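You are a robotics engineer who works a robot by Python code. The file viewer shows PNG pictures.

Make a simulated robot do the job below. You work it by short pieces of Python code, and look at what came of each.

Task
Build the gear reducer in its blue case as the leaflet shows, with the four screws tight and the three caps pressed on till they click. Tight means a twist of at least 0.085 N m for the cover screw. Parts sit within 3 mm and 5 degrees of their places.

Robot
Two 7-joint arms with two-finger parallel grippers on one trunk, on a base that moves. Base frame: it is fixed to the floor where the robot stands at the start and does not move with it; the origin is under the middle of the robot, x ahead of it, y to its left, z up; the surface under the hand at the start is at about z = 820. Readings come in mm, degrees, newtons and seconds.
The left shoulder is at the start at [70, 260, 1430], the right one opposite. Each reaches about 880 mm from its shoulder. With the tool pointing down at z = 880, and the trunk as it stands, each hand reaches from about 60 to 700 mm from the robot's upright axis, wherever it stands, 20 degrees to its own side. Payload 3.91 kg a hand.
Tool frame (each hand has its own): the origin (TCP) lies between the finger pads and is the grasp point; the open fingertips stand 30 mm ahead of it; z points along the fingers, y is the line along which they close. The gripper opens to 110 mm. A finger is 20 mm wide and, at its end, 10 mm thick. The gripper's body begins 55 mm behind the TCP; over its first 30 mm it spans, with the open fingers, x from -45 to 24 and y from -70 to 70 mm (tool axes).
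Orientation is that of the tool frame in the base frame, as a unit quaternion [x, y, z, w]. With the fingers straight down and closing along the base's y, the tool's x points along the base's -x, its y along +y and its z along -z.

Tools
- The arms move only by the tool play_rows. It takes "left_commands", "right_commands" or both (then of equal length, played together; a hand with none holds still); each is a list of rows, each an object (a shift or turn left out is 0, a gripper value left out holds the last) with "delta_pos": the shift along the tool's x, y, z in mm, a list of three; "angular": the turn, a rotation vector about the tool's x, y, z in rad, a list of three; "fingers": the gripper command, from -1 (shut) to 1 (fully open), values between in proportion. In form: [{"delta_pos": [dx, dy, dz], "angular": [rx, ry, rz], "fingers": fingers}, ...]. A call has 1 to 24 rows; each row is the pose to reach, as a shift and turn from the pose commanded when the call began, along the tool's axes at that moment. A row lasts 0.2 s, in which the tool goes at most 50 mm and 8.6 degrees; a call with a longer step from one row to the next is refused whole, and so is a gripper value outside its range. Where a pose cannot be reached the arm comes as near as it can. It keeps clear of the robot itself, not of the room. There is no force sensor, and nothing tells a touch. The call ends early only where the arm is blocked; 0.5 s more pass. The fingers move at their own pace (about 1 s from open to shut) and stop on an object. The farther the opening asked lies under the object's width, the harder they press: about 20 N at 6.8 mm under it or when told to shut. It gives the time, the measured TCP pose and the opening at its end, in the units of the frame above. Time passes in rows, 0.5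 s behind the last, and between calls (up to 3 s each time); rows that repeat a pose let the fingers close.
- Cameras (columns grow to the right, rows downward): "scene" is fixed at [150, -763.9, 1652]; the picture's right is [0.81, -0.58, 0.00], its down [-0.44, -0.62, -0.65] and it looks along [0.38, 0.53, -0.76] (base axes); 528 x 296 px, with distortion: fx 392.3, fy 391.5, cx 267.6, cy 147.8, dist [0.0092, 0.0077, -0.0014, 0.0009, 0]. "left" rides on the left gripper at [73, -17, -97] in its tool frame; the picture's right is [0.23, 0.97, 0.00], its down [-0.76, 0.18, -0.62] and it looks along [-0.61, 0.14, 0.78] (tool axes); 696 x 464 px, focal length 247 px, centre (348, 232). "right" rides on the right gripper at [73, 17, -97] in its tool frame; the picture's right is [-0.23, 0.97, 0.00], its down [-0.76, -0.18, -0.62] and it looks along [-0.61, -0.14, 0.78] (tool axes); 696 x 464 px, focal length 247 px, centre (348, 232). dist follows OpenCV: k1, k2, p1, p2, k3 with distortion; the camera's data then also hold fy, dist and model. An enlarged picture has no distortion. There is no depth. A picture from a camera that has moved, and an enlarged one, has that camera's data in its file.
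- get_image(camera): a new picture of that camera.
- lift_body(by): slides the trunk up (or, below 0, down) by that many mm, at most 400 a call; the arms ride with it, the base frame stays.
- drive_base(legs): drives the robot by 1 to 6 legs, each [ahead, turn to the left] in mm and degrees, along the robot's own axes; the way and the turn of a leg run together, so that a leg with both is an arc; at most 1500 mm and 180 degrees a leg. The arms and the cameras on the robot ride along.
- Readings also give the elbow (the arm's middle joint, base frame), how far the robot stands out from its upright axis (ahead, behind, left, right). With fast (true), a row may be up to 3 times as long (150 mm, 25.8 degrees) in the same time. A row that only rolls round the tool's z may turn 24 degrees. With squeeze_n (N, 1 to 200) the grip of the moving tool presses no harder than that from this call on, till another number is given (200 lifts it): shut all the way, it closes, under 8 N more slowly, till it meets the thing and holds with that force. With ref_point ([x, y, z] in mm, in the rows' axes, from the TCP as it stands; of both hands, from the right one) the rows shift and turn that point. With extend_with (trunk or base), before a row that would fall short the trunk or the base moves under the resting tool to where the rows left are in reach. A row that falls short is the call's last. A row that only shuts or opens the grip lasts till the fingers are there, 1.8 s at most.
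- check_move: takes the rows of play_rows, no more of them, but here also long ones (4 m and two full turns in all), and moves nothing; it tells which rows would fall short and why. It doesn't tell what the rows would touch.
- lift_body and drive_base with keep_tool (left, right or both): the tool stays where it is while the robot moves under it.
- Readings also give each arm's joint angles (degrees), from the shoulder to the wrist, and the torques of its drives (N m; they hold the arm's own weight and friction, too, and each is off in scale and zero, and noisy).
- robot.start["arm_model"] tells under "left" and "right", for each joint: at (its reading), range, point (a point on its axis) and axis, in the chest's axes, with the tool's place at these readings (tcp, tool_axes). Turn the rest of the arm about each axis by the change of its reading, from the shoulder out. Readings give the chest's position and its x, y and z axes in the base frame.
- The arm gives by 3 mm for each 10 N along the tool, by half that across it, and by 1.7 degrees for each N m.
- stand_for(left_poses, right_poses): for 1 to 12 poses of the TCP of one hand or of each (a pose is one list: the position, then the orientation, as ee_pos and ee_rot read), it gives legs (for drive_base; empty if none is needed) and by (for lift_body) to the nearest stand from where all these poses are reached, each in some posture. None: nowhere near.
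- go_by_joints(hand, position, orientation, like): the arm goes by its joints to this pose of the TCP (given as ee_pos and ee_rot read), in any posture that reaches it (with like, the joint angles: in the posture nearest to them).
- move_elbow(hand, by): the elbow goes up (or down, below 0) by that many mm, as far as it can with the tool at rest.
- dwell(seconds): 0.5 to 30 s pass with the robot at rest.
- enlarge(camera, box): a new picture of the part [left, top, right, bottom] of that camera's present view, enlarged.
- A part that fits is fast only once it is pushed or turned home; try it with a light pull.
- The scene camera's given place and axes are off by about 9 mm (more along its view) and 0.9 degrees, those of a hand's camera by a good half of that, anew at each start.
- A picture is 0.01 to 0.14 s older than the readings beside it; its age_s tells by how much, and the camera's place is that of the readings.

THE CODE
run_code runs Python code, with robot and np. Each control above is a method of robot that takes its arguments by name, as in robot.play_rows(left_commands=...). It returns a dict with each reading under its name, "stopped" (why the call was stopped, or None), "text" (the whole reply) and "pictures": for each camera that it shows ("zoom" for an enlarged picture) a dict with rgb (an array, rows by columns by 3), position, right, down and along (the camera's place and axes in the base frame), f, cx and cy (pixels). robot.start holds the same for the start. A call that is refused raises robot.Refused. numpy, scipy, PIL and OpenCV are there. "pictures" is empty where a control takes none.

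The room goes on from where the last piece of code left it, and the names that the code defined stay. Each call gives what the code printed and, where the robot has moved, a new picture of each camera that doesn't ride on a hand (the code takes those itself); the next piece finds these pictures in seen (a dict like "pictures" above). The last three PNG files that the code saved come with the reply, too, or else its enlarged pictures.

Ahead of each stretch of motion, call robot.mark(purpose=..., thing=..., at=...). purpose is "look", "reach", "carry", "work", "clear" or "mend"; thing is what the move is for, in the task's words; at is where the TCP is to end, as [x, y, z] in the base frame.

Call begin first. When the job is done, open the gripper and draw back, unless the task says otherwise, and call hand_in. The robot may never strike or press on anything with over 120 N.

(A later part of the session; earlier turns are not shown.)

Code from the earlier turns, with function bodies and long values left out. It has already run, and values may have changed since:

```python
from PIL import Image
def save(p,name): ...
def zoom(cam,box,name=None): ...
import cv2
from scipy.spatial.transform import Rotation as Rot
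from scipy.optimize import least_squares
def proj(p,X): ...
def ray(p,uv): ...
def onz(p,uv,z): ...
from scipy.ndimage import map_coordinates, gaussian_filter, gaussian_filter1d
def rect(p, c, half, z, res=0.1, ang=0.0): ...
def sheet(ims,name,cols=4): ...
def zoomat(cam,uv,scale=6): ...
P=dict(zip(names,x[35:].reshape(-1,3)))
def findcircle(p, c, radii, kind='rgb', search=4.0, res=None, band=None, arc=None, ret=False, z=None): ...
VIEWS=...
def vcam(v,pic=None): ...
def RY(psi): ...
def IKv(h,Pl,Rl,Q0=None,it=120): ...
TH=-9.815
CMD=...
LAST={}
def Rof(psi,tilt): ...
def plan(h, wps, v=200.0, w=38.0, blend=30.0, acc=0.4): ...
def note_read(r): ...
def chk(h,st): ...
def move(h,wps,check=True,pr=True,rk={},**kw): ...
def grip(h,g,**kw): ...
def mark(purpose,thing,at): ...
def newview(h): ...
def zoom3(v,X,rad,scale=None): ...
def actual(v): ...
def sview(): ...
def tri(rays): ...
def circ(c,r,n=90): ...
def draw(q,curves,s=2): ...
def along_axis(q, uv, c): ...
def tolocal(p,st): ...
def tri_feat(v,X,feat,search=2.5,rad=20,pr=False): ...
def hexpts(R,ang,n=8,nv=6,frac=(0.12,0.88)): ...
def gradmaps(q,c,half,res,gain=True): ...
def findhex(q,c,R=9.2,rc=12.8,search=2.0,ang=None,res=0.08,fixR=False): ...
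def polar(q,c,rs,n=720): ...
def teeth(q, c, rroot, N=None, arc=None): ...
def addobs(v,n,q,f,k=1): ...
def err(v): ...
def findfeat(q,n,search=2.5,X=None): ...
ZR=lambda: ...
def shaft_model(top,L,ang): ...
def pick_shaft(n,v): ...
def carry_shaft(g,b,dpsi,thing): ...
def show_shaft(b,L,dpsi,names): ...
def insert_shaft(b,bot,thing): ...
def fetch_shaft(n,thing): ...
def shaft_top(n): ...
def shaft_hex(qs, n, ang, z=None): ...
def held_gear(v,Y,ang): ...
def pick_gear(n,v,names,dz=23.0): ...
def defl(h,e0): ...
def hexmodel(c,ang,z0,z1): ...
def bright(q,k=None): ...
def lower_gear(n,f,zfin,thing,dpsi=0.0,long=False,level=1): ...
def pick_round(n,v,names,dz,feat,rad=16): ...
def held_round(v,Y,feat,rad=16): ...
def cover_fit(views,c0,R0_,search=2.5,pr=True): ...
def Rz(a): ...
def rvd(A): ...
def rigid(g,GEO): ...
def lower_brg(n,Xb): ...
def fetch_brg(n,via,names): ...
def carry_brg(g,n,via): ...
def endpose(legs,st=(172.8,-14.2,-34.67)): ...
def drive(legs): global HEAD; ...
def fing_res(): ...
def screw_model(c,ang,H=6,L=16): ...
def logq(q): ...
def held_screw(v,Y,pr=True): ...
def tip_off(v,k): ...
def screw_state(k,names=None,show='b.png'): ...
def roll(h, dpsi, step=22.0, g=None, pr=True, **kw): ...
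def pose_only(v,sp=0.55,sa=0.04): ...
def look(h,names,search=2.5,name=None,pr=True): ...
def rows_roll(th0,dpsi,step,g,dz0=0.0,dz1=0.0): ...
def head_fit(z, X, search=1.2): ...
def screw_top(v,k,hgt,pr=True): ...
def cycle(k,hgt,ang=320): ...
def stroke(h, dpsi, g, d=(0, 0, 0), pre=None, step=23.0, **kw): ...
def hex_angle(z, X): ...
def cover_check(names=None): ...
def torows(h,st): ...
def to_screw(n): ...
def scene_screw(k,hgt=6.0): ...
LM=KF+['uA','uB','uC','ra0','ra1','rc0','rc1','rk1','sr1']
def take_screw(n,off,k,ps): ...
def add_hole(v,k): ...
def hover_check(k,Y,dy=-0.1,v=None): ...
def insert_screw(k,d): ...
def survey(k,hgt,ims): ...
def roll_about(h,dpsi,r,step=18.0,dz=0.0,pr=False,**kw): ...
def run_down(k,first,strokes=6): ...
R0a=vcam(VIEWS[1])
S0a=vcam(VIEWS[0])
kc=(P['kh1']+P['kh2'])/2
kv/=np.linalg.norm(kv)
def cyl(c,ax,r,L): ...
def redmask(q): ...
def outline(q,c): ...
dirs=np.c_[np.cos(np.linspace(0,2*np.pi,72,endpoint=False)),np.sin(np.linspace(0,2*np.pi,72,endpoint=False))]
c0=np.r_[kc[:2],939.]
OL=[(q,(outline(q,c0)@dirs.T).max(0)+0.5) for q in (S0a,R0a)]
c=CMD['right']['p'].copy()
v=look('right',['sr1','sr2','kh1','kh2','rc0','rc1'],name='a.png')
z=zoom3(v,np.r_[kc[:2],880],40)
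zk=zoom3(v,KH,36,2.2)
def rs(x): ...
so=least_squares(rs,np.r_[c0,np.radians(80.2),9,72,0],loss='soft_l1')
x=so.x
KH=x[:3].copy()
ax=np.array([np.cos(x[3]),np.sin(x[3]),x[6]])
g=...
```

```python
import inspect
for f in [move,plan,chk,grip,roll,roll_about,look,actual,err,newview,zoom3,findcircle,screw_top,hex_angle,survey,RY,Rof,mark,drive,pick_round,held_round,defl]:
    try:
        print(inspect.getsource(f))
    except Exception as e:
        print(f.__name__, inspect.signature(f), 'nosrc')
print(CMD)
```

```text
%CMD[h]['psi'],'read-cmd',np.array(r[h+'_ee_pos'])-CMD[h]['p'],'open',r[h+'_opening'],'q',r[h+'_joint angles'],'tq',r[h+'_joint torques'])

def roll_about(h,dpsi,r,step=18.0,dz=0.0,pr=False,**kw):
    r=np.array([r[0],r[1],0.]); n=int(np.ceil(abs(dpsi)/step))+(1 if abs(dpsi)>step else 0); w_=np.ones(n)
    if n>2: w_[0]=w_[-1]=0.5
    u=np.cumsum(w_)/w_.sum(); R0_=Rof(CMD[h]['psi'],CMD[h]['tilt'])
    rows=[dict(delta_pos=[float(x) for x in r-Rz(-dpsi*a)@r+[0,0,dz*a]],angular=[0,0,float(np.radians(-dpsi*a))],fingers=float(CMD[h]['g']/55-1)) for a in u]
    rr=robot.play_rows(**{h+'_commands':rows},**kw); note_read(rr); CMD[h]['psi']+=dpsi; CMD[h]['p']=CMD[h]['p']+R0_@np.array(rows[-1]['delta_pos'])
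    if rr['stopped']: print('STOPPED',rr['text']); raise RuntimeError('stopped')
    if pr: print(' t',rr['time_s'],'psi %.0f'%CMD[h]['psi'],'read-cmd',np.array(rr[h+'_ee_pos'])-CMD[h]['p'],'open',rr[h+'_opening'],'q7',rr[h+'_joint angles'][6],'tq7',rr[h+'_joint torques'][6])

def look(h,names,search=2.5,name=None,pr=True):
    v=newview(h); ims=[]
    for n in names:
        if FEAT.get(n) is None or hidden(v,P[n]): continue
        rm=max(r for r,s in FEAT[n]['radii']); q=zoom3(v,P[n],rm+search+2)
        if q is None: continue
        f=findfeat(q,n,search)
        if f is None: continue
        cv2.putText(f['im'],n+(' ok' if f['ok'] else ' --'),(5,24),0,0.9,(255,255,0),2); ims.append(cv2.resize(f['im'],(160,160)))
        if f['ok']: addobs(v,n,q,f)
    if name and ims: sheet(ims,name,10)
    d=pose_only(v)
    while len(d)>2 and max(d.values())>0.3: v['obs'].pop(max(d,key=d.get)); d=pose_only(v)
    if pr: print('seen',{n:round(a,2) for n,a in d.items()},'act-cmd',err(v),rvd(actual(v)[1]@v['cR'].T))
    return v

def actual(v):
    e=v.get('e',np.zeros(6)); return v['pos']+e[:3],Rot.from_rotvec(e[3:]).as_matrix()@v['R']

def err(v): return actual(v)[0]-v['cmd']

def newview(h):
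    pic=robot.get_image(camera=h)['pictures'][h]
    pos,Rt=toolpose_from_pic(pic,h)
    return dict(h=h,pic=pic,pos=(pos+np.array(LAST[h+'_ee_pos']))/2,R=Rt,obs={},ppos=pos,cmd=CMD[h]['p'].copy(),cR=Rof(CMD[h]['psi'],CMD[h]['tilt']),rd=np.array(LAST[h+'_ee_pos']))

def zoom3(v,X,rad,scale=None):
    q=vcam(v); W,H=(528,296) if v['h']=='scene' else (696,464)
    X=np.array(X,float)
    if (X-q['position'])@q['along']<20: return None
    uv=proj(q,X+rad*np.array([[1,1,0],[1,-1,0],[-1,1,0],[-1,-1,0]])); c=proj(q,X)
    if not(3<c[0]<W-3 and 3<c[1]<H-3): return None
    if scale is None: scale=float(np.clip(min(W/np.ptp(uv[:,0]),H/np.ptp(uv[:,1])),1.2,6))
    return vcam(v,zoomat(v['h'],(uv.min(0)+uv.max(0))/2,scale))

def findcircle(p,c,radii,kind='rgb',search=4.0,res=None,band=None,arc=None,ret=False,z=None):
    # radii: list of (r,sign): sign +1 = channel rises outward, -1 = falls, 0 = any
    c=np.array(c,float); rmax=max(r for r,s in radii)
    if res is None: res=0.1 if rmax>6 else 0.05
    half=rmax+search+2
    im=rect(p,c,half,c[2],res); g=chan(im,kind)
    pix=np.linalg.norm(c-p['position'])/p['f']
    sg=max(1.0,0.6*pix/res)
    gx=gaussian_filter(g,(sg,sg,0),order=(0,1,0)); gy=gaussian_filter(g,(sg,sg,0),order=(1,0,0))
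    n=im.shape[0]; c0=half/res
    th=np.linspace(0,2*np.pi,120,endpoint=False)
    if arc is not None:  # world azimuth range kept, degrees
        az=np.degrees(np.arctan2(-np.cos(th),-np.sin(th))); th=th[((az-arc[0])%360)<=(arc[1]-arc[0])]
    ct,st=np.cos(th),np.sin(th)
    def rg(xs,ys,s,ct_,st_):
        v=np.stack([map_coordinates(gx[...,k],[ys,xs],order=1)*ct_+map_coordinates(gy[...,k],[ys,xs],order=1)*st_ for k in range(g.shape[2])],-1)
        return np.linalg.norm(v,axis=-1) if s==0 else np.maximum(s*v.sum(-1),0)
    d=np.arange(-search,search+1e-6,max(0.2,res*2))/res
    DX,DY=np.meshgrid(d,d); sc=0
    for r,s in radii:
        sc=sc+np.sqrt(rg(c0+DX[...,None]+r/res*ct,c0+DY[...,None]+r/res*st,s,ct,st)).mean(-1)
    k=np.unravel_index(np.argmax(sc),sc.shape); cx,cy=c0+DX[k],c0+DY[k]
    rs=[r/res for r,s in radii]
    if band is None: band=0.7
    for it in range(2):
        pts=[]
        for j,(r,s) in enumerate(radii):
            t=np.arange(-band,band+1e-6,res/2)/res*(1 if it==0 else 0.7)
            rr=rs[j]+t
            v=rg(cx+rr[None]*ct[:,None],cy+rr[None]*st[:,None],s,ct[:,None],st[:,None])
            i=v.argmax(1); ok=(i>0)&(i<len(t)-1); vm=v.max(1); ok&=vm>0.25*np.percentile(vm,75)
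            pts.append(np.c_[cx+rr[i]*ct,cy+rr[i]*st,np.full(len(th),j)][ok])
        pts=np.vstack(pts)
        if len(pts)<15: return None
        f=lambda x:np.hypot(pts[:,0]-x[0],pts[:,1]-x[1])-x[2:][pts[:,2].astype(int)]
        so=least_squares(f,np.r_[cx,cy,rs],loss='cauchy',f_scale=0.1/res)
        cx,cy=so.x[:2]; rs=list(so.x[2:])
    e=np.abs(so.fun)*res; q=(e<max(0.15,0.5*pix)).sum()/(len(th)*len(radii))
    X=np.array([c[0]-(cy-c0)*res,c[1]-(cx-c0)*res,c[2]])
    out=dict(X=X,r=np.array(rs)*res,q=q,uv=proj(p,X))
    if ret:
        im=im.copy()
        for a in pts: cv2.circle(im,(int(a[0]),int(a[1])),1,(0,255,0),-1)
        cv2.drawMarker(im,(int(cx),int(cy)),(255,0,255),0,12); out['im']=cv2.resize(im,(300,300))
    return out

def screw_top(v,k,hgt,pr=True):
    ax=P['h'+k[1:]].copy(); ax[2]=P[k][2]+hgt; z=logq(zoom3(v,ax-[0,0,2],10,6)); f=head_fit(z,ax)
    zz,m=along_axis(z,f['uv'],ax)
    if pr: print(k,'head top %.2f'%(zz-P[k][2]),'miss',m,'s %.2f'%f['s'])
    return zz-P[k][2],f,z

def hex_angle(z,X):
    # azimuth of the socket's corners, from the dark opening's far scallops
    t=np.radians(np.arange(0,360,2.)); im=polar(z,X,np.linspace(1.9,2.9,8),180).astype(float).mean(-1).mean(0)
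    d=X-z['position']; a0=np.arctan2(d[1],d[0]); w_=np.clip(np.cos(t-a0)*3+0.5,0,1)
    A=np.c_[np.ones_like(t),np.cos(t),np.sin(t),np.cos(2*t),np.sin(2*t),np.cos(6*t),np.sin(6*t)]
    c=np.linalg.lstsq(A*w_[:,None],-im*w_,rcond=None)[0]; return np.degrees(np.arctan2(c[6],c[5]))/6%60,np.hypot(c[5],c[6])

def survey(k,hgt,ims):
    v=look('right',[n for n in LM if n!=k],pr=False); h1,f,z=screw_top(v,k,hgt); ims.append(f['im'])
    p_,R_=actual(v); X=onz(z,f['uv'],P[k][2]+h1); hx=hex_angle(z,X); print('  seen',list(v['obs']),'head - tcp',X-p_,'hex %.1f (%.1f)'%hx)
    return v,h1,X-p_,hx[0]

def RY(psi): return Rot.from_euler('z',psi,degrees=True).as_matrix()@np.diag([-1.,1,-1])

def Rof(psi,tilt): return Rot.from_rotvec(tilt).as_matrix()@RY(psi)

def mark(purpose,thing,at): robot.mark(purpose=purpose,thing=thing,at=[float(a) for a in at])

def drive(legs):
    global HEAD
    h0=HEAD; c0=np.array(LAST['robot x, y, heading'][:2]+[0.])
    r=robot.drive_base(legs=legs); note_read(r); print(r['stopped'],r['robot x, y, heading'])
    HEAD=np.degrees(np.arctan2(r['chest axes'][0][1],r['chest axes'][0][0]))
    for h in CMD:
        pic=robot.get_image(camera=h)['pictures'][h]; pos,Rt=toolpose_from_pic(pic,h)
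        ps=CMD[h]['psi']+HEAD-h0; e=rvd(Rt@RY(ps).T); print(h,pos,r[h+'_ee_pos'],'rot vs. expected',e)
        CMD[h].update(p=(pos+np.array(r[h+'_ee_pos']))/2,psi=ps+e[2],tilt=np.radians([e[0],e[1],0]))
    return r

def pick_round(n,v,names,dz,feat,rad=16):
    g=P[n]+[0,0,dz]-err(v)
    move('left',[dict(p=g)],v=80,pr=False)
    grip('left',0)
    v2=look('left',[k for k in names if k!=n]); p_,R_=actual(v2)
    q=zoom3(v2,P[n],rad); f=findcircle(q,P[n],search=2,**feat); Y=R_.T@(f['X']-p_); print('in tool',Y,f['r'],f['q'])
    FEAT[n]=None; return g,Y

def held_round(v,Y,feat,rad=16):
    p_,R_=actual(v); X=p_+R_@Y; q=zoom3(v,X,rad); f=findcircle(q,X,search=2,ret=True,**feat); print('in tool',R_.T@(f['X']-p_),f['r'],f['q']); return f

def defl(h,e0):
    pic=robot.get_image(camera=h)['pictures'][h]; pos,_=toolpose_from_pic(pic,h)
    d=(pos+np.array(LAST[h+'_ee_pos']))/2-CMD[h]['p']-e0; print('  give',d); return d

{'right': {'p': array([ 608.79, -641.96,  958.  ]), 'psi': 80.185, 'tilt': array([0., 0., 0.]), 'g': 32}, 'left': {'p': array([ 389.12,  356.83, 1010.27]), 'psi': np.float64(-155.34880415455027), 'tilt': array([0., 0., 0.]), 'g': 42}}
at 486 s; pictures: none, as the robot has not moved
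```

```python
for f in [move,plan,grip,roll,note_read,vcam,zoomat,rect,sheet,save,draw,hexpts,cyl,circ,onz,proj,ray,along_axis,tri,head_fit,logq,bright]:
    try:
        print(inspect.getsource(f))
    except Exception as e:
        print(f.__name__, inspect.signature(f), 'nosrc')
print({k:np.round(P[k],2).tolist() for k in P})
pic=robot.get_image(camera='right')['pictures']['right']
save(pic['rgb'],'a.png')
```

```text
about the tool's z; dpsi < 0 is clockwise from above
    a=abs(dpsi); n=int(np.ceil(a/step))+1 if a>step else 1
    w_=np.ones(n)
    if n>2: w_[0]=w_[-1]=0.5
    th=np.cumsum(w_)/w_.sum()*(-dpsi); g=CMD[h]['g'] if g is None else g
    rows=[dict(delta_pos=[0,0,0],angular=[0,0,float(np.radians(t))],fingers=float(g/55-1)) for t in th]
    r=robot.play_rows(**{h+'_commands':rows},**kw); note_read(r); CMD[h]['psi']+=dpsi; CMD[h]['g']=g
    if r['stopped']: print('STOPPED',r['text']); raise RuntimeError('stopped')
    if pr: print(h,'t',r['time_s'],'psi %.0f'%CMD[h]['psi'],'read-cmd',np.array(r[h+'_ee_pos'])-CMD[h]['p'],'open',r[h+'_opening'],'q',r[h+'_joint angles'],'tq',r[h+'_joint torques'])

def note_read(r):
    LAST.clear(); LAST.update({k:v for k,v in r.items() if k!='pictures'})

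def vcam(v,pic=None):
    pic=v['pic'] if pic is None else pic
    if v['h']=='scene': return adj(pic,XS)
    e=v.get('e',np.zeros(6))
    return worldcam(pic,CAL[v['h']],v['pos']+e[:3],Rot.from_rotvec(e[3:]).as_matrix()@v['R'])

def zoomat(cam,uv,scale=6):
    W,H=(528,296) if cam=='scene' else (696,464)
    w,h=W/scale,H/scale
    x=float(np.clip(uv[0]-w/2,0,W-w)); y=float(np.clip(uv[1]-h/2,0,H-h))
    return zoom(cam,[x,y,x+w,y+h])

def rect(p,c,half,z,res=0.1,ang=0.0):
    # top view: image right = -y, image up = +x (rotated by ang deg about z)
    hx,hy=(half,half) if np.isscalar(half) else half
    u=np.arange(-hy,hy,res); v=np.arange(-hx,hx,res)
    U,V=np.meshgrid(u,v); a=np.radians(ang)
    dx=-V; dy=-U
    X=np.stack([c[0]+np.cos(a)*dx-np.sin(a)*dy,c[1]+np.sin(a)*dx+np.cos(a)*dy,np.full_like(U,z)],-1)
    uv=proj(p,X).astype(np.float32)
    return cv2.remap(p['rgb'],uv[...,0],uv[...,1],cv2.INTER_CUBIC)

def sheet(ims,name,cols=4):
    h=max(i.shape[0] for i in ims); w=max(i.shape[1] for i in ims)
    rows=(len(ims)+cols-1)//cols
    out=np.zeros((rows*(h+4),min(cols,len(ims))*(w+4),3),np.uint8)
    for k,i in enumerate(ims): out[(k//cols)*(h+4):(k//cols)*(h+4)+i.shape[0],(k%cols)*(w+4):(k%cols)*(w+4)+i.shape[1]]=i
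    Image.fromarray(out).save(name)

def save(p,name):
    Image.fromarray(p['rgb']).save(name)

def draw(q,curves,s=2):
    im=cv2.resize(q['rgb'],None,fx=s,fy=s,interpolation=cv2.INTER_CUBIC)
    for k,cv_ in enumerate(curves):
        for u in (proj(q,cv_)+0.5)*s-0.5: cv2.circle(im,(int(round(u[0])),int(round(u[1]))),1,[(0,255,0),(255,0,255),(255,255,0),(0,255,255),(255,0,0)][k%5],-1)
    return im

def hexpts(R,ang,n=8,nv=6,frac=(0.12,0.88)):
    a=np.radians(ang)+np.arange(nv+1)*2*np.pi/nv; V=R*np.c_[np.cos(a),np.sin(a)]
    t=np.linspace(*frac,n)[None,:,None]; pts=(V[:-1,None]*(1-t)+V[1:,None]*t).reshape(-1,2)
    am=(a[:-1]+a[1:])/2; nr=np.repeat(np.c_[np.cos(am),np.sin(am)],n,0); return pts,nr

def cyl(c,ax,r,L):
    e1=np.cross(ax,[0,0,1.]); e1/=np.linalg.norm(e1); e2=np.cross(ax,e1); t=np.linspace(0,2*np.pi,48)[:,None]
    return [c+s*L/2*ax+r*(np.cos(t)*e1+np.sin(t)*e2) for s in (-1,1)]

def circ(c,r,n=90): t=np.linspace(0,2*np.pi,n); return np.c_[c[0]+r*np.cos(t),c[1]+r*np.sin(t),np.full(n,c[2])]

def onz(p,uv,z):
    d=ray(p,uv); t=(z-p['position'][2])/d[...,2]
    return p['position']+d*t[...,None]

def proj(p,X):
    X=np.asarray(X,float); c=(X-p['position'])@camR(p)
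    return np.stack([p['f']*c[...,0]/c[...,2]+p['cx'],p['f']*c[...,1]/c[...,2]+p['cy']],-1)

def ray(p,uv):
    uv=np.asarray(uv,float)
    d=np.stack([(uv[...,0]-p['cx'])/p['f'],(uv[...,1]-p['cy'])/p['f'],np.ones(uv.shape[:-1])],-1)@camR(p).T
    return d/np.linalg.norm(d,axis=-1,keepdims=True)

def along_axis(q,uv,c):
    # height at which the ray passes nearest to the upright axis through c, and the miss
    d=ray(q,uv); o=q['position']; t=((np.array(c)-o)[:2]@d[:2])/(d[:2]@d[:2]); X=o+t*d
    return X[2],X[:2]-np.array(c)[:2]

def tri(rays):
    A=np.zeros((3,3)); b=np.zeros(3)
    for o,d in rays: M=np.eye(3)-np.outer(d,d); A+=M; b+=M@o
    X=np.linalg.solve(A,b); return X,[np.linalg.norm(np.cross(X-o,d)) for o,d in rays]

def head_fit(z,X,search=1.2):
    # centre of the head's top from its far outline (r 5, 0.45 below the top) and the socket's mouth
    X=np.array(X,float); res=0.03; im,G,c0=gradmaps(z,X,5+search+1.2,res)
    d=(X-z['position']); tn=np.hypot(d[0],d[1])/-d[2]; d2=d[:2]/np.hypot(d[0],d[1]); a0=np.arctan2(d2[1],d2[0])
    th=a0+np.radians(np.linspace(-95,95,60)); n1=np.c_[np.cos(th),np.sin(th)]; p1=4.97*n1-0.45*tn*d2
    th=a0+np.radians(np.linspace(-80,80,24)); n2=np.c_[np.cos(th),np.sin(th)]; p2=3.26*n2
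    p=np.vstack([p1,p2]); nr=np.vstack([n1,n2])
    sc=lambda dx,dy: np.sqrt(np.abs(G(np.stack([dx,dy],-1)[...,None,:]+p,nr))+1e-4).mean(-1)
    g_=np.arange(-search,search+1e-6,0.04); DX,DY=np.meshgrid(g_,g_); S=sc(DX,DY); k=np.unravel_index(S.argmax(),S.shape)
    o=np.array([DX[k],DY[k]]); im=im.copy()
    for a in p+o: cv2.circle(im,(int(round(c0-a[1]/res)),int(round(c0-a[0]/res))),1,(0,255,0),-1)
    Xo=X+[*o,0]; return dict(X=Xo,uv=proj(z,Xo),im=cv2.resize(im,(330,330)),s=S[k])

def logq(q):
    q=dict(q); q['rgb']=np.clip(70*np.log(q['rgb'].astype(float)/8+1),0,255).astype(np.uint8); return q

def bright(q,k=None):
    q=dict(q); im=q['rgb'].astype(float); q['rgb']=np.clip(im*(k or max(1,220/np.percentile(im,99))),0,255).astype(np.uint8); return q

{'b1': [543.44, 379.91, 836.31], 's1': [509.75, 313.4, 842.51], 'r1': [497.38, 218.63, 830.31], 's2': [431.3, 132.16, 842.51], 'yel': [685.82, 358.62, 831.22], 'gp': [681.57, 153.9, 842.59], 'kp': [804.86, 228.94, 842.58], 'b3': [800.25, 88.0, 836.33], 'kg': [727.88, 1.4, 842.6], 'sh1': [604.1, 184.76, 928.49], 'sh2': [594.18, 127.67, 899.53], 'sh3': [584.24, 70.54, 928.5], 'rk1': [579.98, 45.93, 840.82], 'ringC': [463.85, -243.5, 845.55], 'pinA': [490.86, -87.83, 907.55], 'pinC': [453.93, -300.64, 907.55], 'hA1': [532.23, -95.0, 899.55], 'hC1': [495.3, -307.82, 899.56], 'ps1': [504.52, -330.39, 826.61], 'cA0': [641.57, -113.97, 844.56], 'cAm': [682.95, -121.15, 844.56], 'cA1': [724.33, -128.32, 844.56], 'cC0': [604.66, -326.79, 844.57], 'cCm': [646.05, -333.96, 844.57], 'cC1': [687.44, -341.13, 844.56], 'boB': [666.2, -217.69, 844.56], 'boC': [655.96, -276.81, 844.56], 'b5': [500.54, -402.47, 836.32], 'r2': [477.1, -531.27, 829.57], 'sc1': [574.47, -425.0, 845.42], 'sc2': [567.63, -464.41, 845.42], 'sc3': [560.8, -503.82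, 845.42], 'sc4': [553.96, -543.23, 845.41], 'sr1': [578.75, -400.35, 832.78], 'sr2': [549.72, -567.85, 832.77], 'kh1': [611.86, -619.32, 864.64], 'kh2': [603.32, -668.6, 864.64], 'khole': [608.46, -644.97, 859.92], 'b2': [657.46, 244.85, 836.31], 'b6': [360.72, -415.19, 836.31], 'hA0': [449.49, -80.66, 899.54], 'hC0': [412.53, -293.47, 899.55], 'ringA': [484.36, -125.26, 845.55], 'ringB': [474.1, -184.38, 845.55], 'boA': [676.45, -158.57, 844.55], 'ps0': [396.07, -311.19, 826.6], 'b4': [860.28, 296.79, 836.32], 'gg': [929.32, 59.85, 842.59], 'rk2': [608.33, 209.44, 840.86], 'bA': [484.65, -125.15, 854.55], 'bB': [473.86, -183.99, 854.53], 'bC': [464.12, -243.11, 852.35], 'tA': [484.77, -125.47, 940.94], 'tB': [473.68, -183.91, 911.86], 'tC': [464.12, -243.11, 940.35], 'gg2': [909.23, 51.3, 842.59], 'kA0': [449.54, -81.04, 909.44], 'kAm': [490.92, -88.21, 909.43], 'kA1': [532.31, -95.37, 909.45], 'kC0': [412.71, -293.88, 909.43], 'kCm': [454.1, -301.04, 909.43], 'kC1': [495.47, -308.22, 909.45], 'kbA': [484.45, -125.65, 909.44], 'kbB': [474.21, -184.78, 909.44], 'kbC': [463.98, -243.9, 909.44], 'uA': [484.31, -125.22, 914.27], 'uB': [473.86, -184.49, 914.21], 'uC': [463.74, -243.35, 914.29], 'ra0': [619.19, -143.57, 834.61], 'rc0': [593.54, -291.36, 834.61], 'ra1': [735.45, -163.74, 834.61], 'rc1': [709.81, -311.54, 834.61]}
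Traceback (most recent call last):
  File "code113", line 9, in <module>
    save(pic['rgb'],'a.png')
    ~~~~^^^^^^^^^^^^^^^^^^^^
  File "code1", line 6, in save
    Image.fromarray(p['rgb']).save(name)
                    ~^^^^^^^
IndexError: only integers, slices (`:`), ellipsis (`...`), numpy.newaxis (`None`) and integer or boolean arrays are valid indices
at 486 s; pictures: none, as the robot has not moved
```

```python
save(pic,'a.png')
z=zoom3(v,KH-[0,0,40],60,2.5); save(z,'b.png')
sv=sview(); z2=zoom3(sv,KH-[0,0,40],60,3); 
if z2 is not None: save(z2,'c.png')
```

```text
at 486 s; pictures: a.png, b.png, c.png
```

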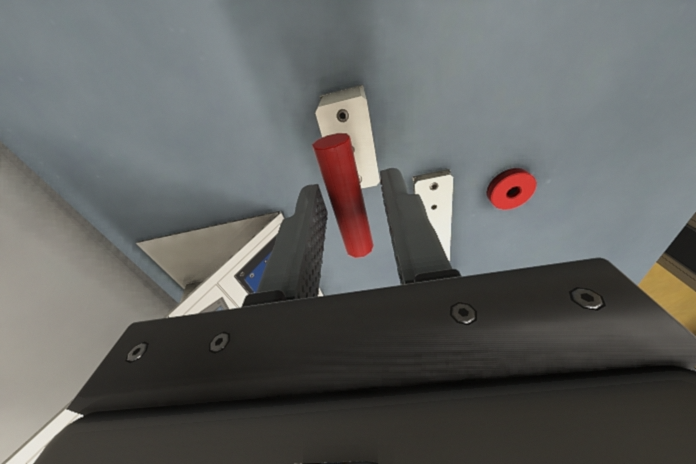

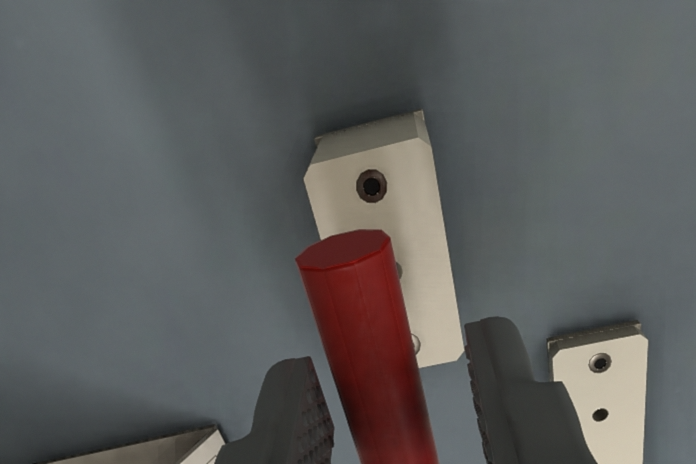

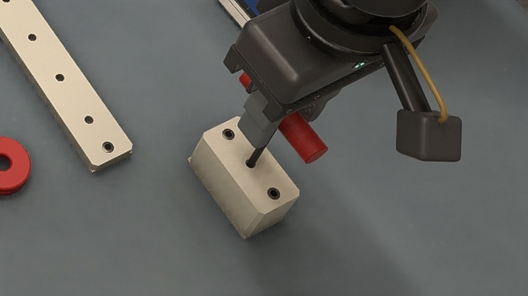

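```python
z2=zoom3(sv,KH-[0,0,45],30,6)
dK=(KH-kc)/np.linalg.norm(KH-kc); axH=np.array([np.cos(np.radians(80.2)),np.sin(np.radians(80.2)),0]); axH-=dK*(axH@dK)
line=np.array([kc+dK*t for t in np.linspace(0,72,10)])
Image.fromarray(draw(bright(z2),[line,circ(kc,3.5,24)]+cyl(KH,axH,8.6,68),s=2)).save('a.png')
z3=zoom3(v,KH,40,2.2)
Image.fromarray(draw(bright(z3),[circ(kc,3.5,24)]+cyl(KH,axH,8.6,68),s=1)).save('b.png')
print(dK, actual(v)[0], rvd(actual(v)[1]@v['cR'].T))
tl=np.cross([0,0,1],dK); 
g=KH-16*dK-err(v)
print(g,tl)
print(chk('right',plan('right',[dict(p=g,tilt=tl)],v=60)))
```

```text
[0.03 0.01 1.  ] [ 606.73 -643.48  959.28] [ 0.04 -0.08 -0.03]
[ 611.48 -641.69  919.45] [-0.01  0.03  0.  ]
every row is in reach
at 486 s; pictures: scene, a.png, b.png
```

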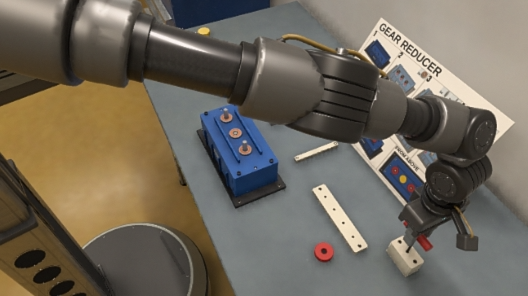

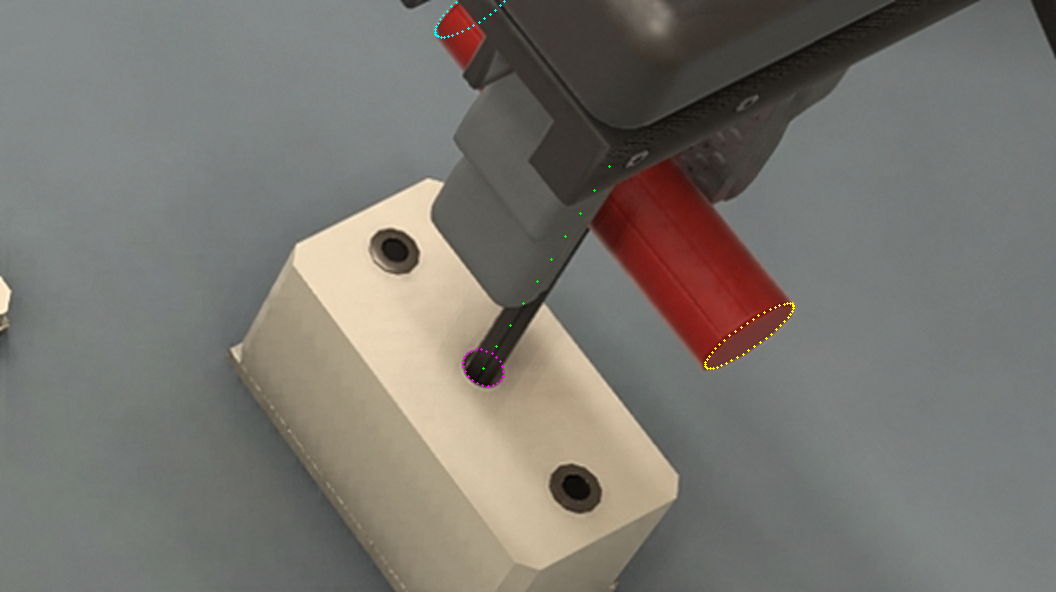

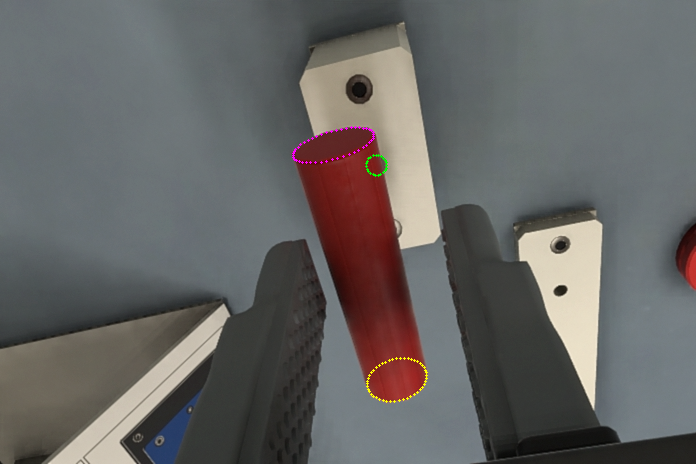

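```python
tl=0.85*np.cross([0,0,1],dK); dK2=Rot.from_rotvec(tl).apply([0,0,1])
gK=KH-16*dK2-err(v)
mark('reach','T-key',gK)
move('right',[dict(p=gK,tilt=tl)],v=70)
grip('right',0)
v2=look('right',['kh1','kh2','sr1','sr2','r2','kAm','kCm','uC'],name='c.png')
save(v2['pic'],'a.png')
sv=sview(); z2=zoom3(sv,KH-[0,0,45],30,6)
p_,R_=actual(v2)
Image.fromarray(draw(bright(z2),[np.array([p_+R_@[0,0,t] for t in np.linspace(-16,56,10)]),circ(kc,3.5,24)]+cyl(p_+R_@[0,0,-16],R_[:,0],8.6,68),s=2)).save('b.png')
```

```text
right t 487.4 cmd [ 611.55 -641.66  919.45] 80.2 read-cmd [-0.95 -2.24 -0.35] open 32.2 q [65.0, 30.9, -142.1, 14.0, -37.0, 47.2, 28.2] tq [22.16, 7.55, -0.03, -3.85, 0.03, 0.01, -0.16] chest z 1431.6
right t 488.2 cmd [ 611.55 -641.66  919.45] 80.2 read-cmd [-0.75 -2.54  0.55] open 16.8 q [65.1, 30.9, -141.9, 14.1, -37.4, 47.1, 27.8] tq [22.82, 8.36, 0.07, -3.06, 0.02, 0.05, -0.24] chest z 1431.6
seen {'kh2': 0.01, 'sr2': 0.02} act-cmd [-1.37 -2.14  1.49] [ 0.17 -0.1  -0.05]
at 488 s; pictures: scene, c.png, a.png, b.png
```

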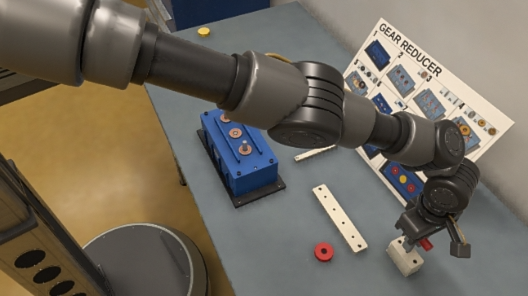

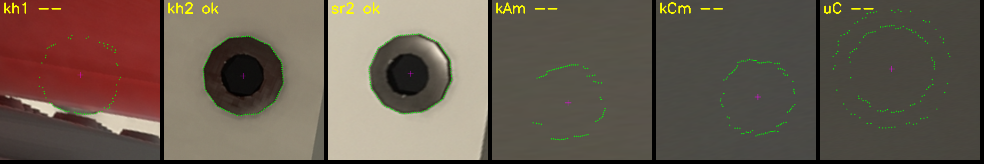

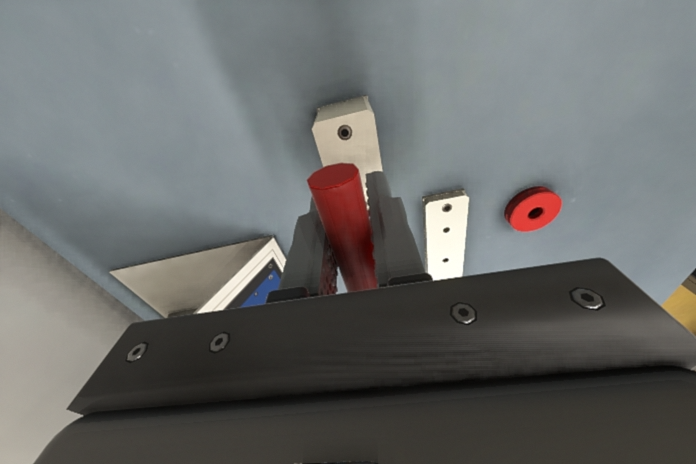

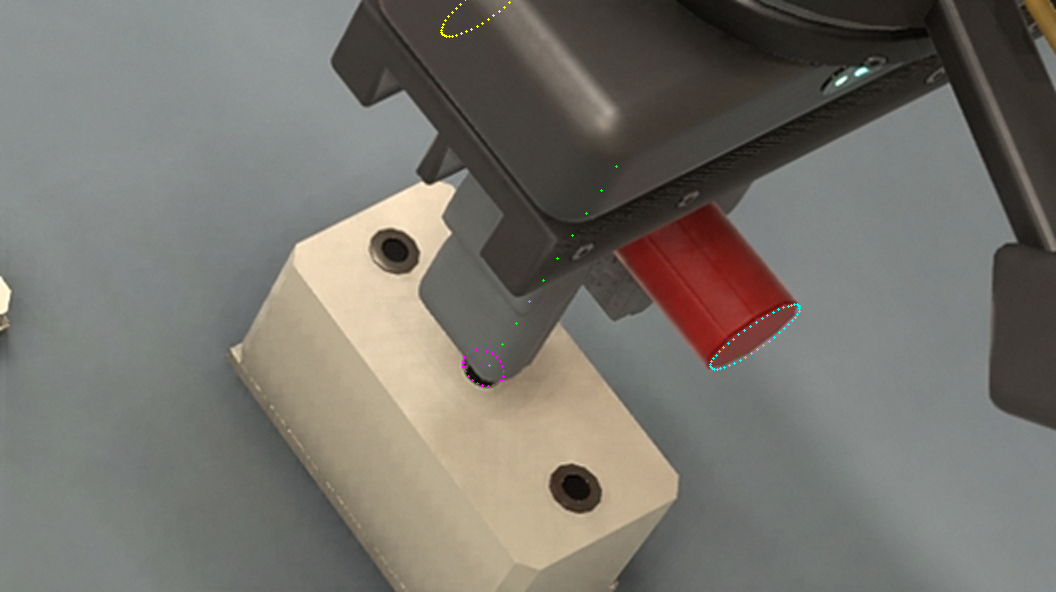

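```python
mark('carry','T-key',[495.5,-308,1025])
move('right',[dict(p=gK+58*dK2)],v=110)
v3=look('right',['kh1','kh2','sr1','sr2','rk1','ra0','rc0','rc1'])
p_,R_=actual(v3)
zt=zoom3(v3,p_+R_@[0,0,85],12,6); save(bright(zt),'a.png')
sv=sview(); z2=zoom3(sv,p_+R_@[0,0,70],30,6)
Image.fromarray(draw(bright(z2),[np.array([p_+R_@[0,0,t] for t in np.arange(0,101,10)]),circ(kc,3.5,24)]+cyl(p_+R_@[0,0,-16],R_[:,0],8.6,68),s=2)).save('b.png')
save(v3['pic'],'c.png')
```

```text
right t 489.7 cmd [ 613.15 -641.    977.42] 80.2 read-cmd [-0.75 -1.1  -0.12] open 16.8 q [75.8, 39.1, -125.9, 30.5, -55.2, 29.6, 13.9] tq [22.19, 4.65, 0.85, -2.01, -0.05, 0.03, -0.29] chest z 1431.6
seen {'kh2': 0.04, 'sr2': 0.07} act-cmd [-1.02 -1.4   1.13] [ 0.07 -0.09  0.  ]
at 490 s; pictures: scene, a.png, b.png, c.png
```

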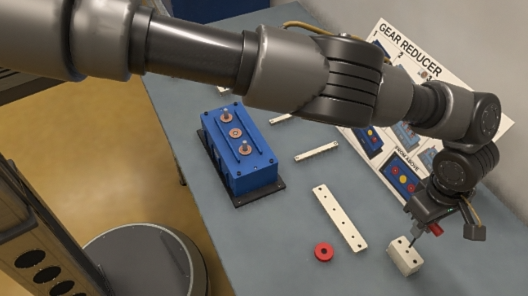

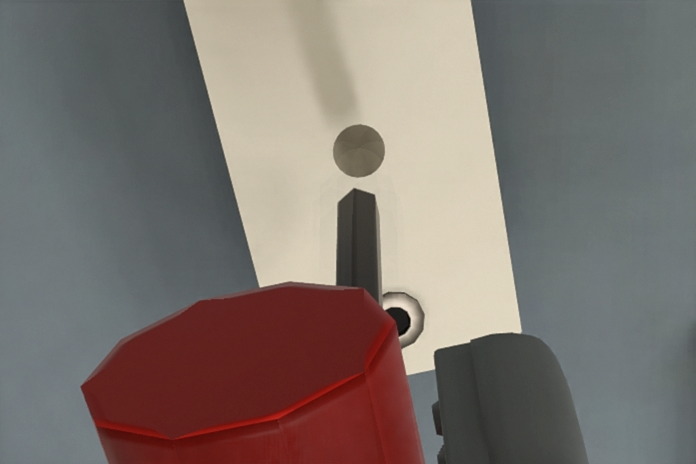

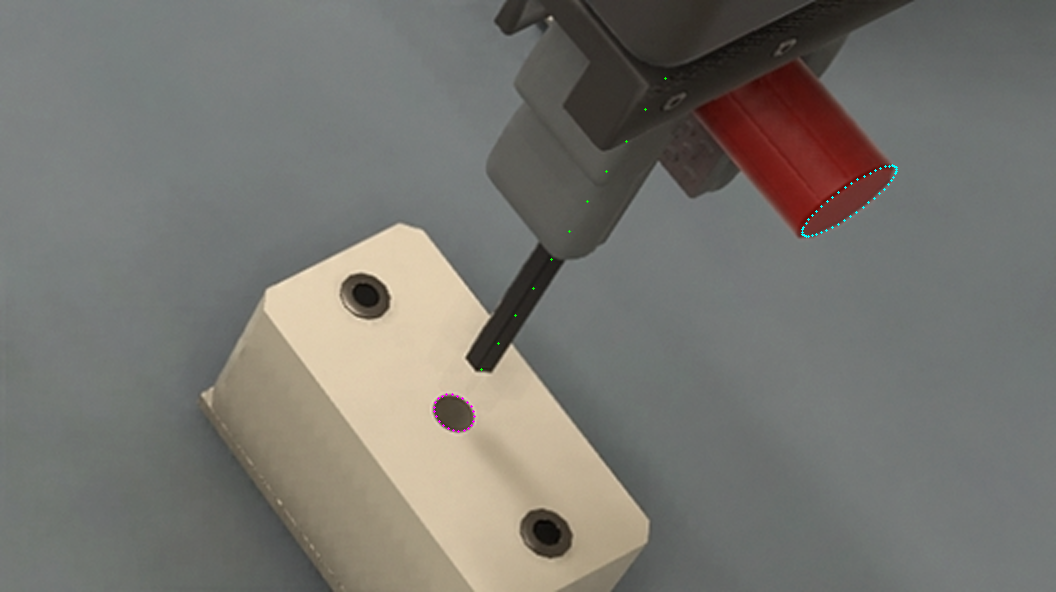

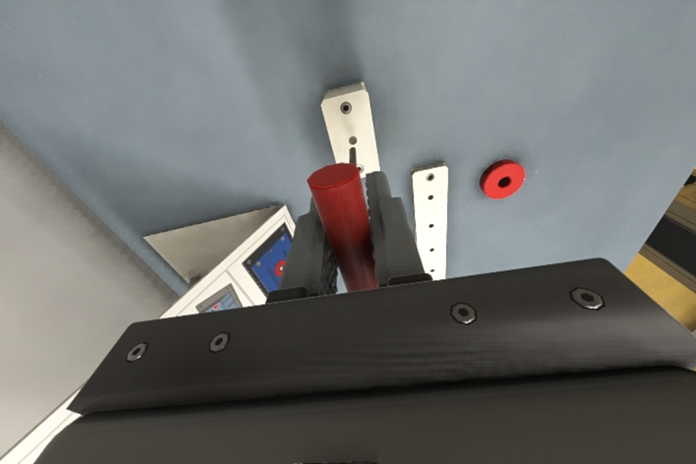

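```python
from scipy.spatial import ConvexHull
def keymodel(x,p_,R_,L=30):
    # x: tip in tool (3), corner angle (deg, from tool x toward tool y), radius
    tip=np.array(x[:3]); d=tip-np.array([0,0,-16.]); d/=np.linalg.norm(d)
    a=np.radians(x[3])+np.arange(6)*np.pi/3; V=x[4]*np.c_[np.cos(a),np.sin(a),np.zeros(6)]
    return (np.vstack([tip+V,tip+V-L*d])@R_.T)+p_
def darkedge(q,uv,rad,thr=None):
    g=gaussian_filter(q['rgb'].astype(float).mean(-1),0.6)
    x0,y0=int(uv[0]-rad),int(uv[1]-rad); c=g[y0:y0+2*rad,x0:x0+2*rad]
    c=cv2.resize(c,None,fx=8,fy=8,interpolation=cv2.INTER_CUBIC)
    lo,hi=np.percentile(c,8),np.percentile(c,80); t=thr or (lo+hi)/2+5
    m=(c<t).astype(np.uint8); n,lab=cv2.connectedComponents(m)
    k=lab[int((uv[1]-y0)*8),int((uv[0]-x0)*8)]
    cs,_=cv2.findContours((lab==k).astype(np.uint8),cv2.RETR_EXTERNAL,cv2.CHAIN_APPROX_NONE); C=max(cs,key=len)[:,0].astype(float)
    ok=(C.min(1)>4)&(C.max(1)<16*rad-5)
    return ((C[ok]+0.5)/8-0.5+[x0,y0])[::6]
def hulld(pts,V):
    H=ConvexHull(V); return (pts@H.equations[:,:2].T+H.equations[:,2]).max(1)
E1=darkedge(zt,(358,212),34); E1=E1[E1[:,1]>183]
E2=darkedge(z2,(243,177),13)
def res(x):
    M=keymodel(x,p_,R_); return np.r_[hulld(E1,proj(zt,M)),hulld(E2,proj(z2,M))]
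for a0 in (0,30):
    so=least_squares(res,[0,0,88,a0,2.9],loss='soft_l1',f_scale=0.3); print(so.x,so.cost,np.std(so.fun))
    if a0==0 or so.cost<best.cost: best=so
KEY=best.x.copy(); M=keymodel(KEY,p_,R_)
def crop(q,uv,r,curves,s=8):
    im=cv2.resize(bright(q)['rgb'][int(uv[1])-r:int(uv[1])+r,int(uv[0])-r:int(uv[0])+r],None,fx=s,fy=s,interpolation=cv2.INTER_CUBIC)
    for k,c_ in enumerate(curves):
        for u in (c_-[int(uv[0])-r,int(uv[1])-r]+0.5)*s-0.5: cv2.circle(im,(int(round(u[0])),int(round(u[1]))),2 if k else 1,[(0,255,0),(255,0,255),(255,255,0)][k%3],-1)
    return im
sheet([crop(zt,(358,212),34,[E1,proj(zt,M)],7),crop(z2,(243,177),20,[E2,proj(z2,M)],12)],'a.png',2)
f=findcircle(z2,kc,[(3.5,0)],search=1.5); print('scene hole',f['X']-kc,f['r'])
f=findcircle(zt,kc,[(3.5,0)],search=1.5); print('hand hole',f['X']-kc,f['r'])
```

```text
[-0.6   0.87 96.21  1.24  2.74] 2.6636938527849274 0.16284268297505422
[-0.6   0.87 96.21 61.24  2.74] 2.663693852649021 0.1628427173426023
scene hole [-0.16 -0.    0.  ] [3.51]
hand hole [ 0.03 -0.02  0.  ] [3.55]
at 490 s; pictures: a.png
```

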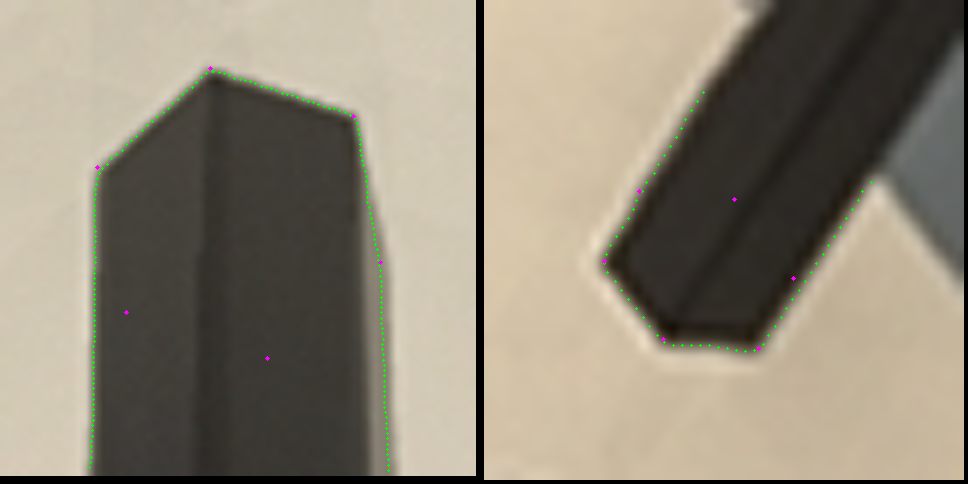

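```python
TIP=KEY[:3].copy()
def head(k,h=6.0): a=P['h'+k[1:]].copy(); a[2]=P[k][2]+h; return a
eK=np.array([-0.8,-1.2,1.0])
def tcp_for(X,psi,e,tilt=np.zeros(3)): return np.array(X)-Rof(psi,tilt)@TIP-e
tg=tcp_for(head('kC1')+[0,0,17],114,eK)
mark('carry','T-key to the first screw',tg)
c=CMD['right']['p']
move('right',[dict(p=c+0.45*(tg-c)*[1,1,0]+[0,0,tg[2]+4-c[2]],psi=96,tilt=np.zeros(3),b=80),dict(p=tg,psi=114)],v=200)
def keylook(k,name='a.png',hgt=6.0):
    v=look('right',[n for n in LM if n!=k]); p_,R_=actual(v); T=p_+R_@TIP; H=head(k,hgt)
    z=zoom3(v,H,10,6); f=head_fit(logq(z),H); hx=hex_angle(logq(z),f['X'])
    print('tip',T,'head',H,'fit',f['X']-H,'s %.2f'%f['s'],'hex',np.round(hx,1),'psi%60',CMD['right']['psi']%60)
    M=keymodel(KEY,p_,R_)[:6]; uv=proj(z,H)
    sheet([crop(logq(z),uv+[0,20],75,[proj(z,circ(H,5,40)),proj(z,M)],4),cv2.resize(rect(logq(z),f['X'],7,H[2],0.025),(600,600))],name,2)
    return v,f['X'],hx[0],z
v,Hx,hx,z=keylook('kC1'); save(v['pic'],'b.png')
```

```text
right t 492.5 cmd [ 497.14 -306.82 1027.66] 114.0 read-cmd [-0.64 -0.78 -0.06] open 16.8 q [83.9, 38.4, -111.6, 111.9, -67.8, -13.4, 47.7] tq [19.77, 2.74, 3.86, 1.47, 0.07, 0.08, -0.28] chest z 1430.3
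seen {'kCm': 0.04, 'ra0': 0.13, 'ra1': 0.04, 'rc0': 0.03, 'rc1': 0.04} act-cmd [-0.83 -1.69  0.76] [ 0.2   0.26 -0.27]
tip [ 494.84 -307.97  932.22] head [ 495.3  -307.82  915.45] fit [ 0.04 -0.08  0.  ] s 0.74 hex [56.5 13.1] psi%60 54.0
at 492 s; pictures: scene, a.png, b.png
```

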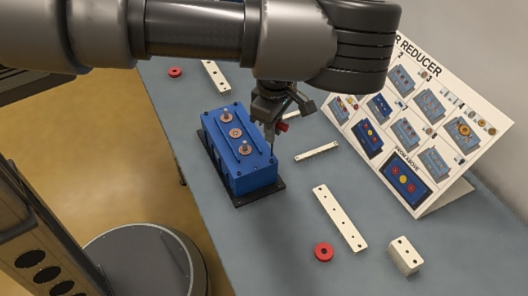

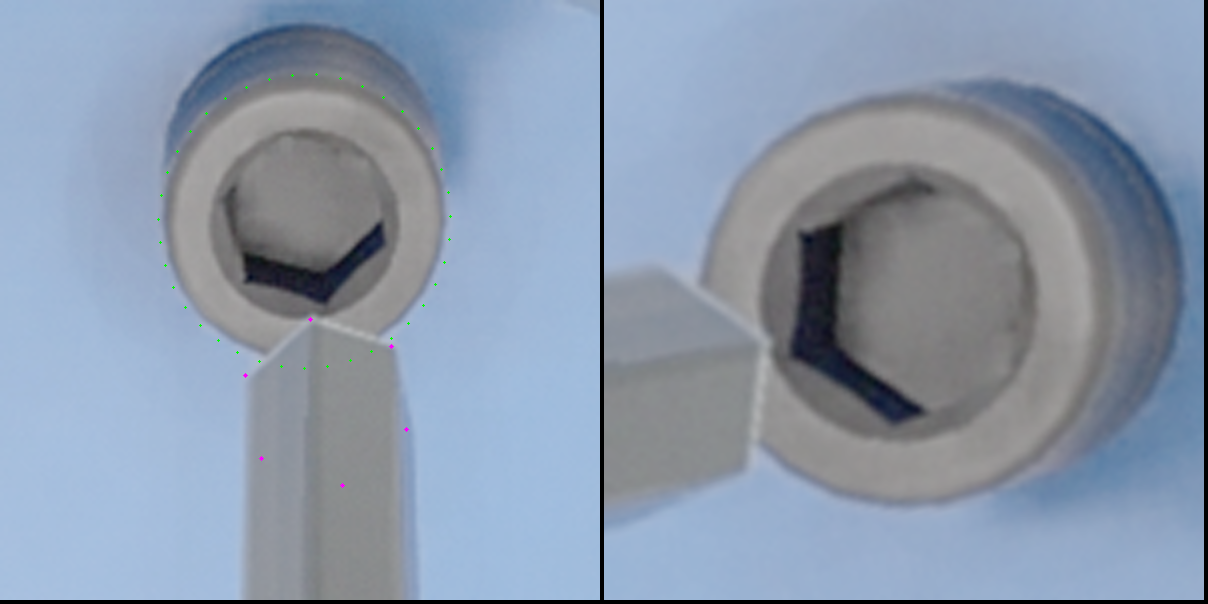

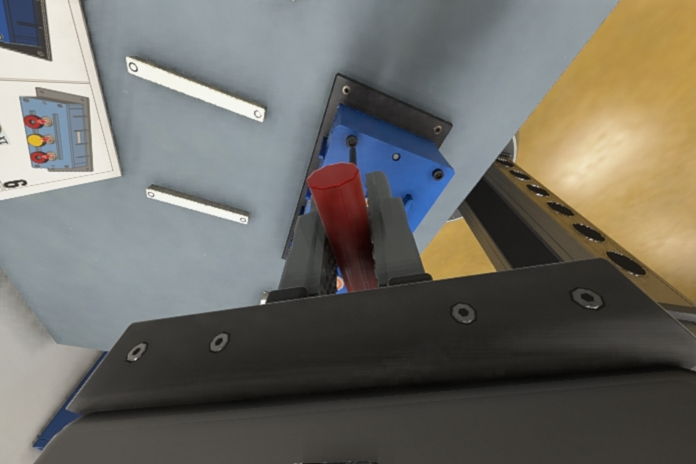

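```python
def key_in(v,Hx,psi,depth=3.3,vv=40):
    p_,R_=actual(v); dpsi=psi-CMD['right']['psi']
    Rn=Rz(dpsi)@R_; tg=np.array(Hx)-[0,0,depth]-Rn@TIP-err(v)
    mark('work','cover screw: key into the socket',tg)
    move('right',[dict(p=tg+[0,0,7],psi=psi,b=3),dict(p=tg,v=15)],v=vv)
    return tg
def keystate(k,ims,hgt=6.0,names=None):
    v=look('right',names or [n for n in LM if n!=k],pr=False); p_,R_=actual(v); H=head(k,hgt)
    print('tip-head',p_+R_@TIP-H,'act-cmd',err(v),rvd(R_@v['cR'].T),'open',LAST['right_opening'],'tq',LAST['right_joint torques'],list(v['obs']))
    z=zoom3(v,H,10,6); M=keymodel(KEY,p_,R_)[:6]; uv=proj(z,H)
    ims.append(crop(logq(z),uv+[0,20],75,[proj(z,circ(H,5,40)),proj(z,M)],3)); return v,z
HB=[ 250,100,450,300]
h0=zoom('right',[270,130,410,223])
tgK=key_in(v,Hx,116.3)
ims=[]; v,z=keystate('kC1',ims); sheet(ims,'a.png',2)
h1=zoom('right',[270,130,410,223]); save(h1,'b.png')
```

```text
right t 493.9 cmd [ 497.66 -306.68 1007.59] 116.3 read-cmd [-1.66 -1.92 -0.49] open 16.8 q [81.5, 37.7, -112.3, 109.6, -66.0, -15.3, 43.7] tq [21.08, 2.01, 4.63, 1.91, -0.07, 0.02, -0.18] chest z 1430.3
tip-head [-0.16  0.13 -3.46] act-cmd [-1.35 -1.25  0.61] [ 0.05  0.08 -0.27] open 16.8 tq [21.08, 2.01, 4.63, 1.91, -0.07, 0.02, -0.18] ['kCm', 'ra0', 'ra1', 'rc0', 'rc1']
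at 494 s; pictures: scene, a.png, b.png
```

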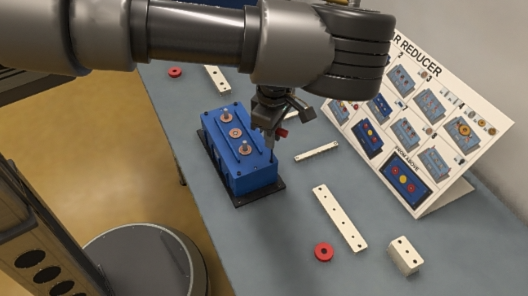

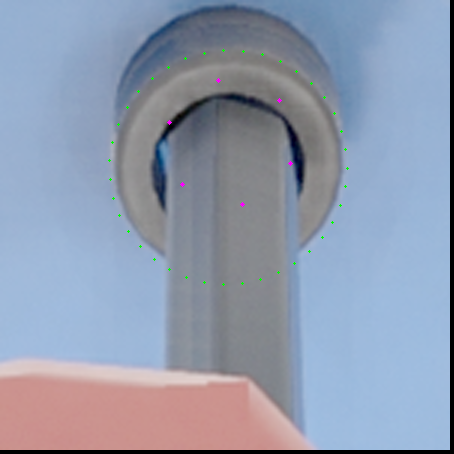

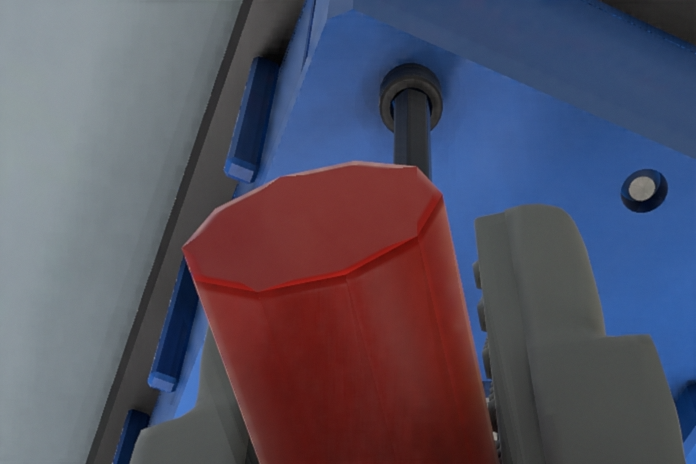

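```python
HBOX=[270,130,410,223]
def redc(q):
    im=gaussian_filter(q['rgb'].astype(float),(1,1,0)); return np.clip(((im[...,0]-im[...,2])/(im.sum(-1)+10)-0.0)*6,0,1)
def hedge(q):
    m=redc(q); rows=np.arange(260,380,10); L=[];Rr=[]
    for y in rows:
        s=m[y]>0.5; i=np.where(s[150:520])[0]+150; L.append(i.min()); Rr.append(i.max())
    top=np.mean([np.argmax(m[100:300,x]>0.5)+100 for x in range(290,350,5)])
    return np.array([np.mean(L),np.mean(Rr),top])
HE0=hedge(h1); print(hedge(h0),HE0)
def twist():
    q=zoom('right',HBOX); e=hedge(q)-HE0
    print('psi %.1f'%CMD['right']['psi'],'handle shift px',e,'~deg %.1f'%(e[:2].mean()/7.),'open',LAST['right_opening'],'tq7',LAST['right_joint torques'][6],'q7',LAST['right_joint angles'][6]); return q,e
mark('work','cover screw: tighten clockwise with the key',CMD['right']['p'])
roll_about('right',-14,TIP[:2],step=5)
q,e=twist(); save(q,'b.png')
ims=[]; v,z=keystate('kC1',ims); sheet(ims,'a.png',2)
```

```text
[206.25 467.83 170.5 ] [206.25 466.08 170.5 ]
psi 102.3 handle shift px [ 0.42 -0.33 -0.08] ~deg 0.0 open 16.8 tq7 -0.15 q7 56.9
tip-head [-0.14 -0.09 -3.52] act-cmd [-1.56 -1.43  0.55] [ 0.03 -0.06  0.17] open 16.8 tq [19.99, 2.29, 4.47, 1.28, 0.12, -0.04, -0.15] ['kCm', 'ra0', 'ra1', 'rc0', 'rc1']
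at 495 s; pictures: scene, b.png, a.png
```

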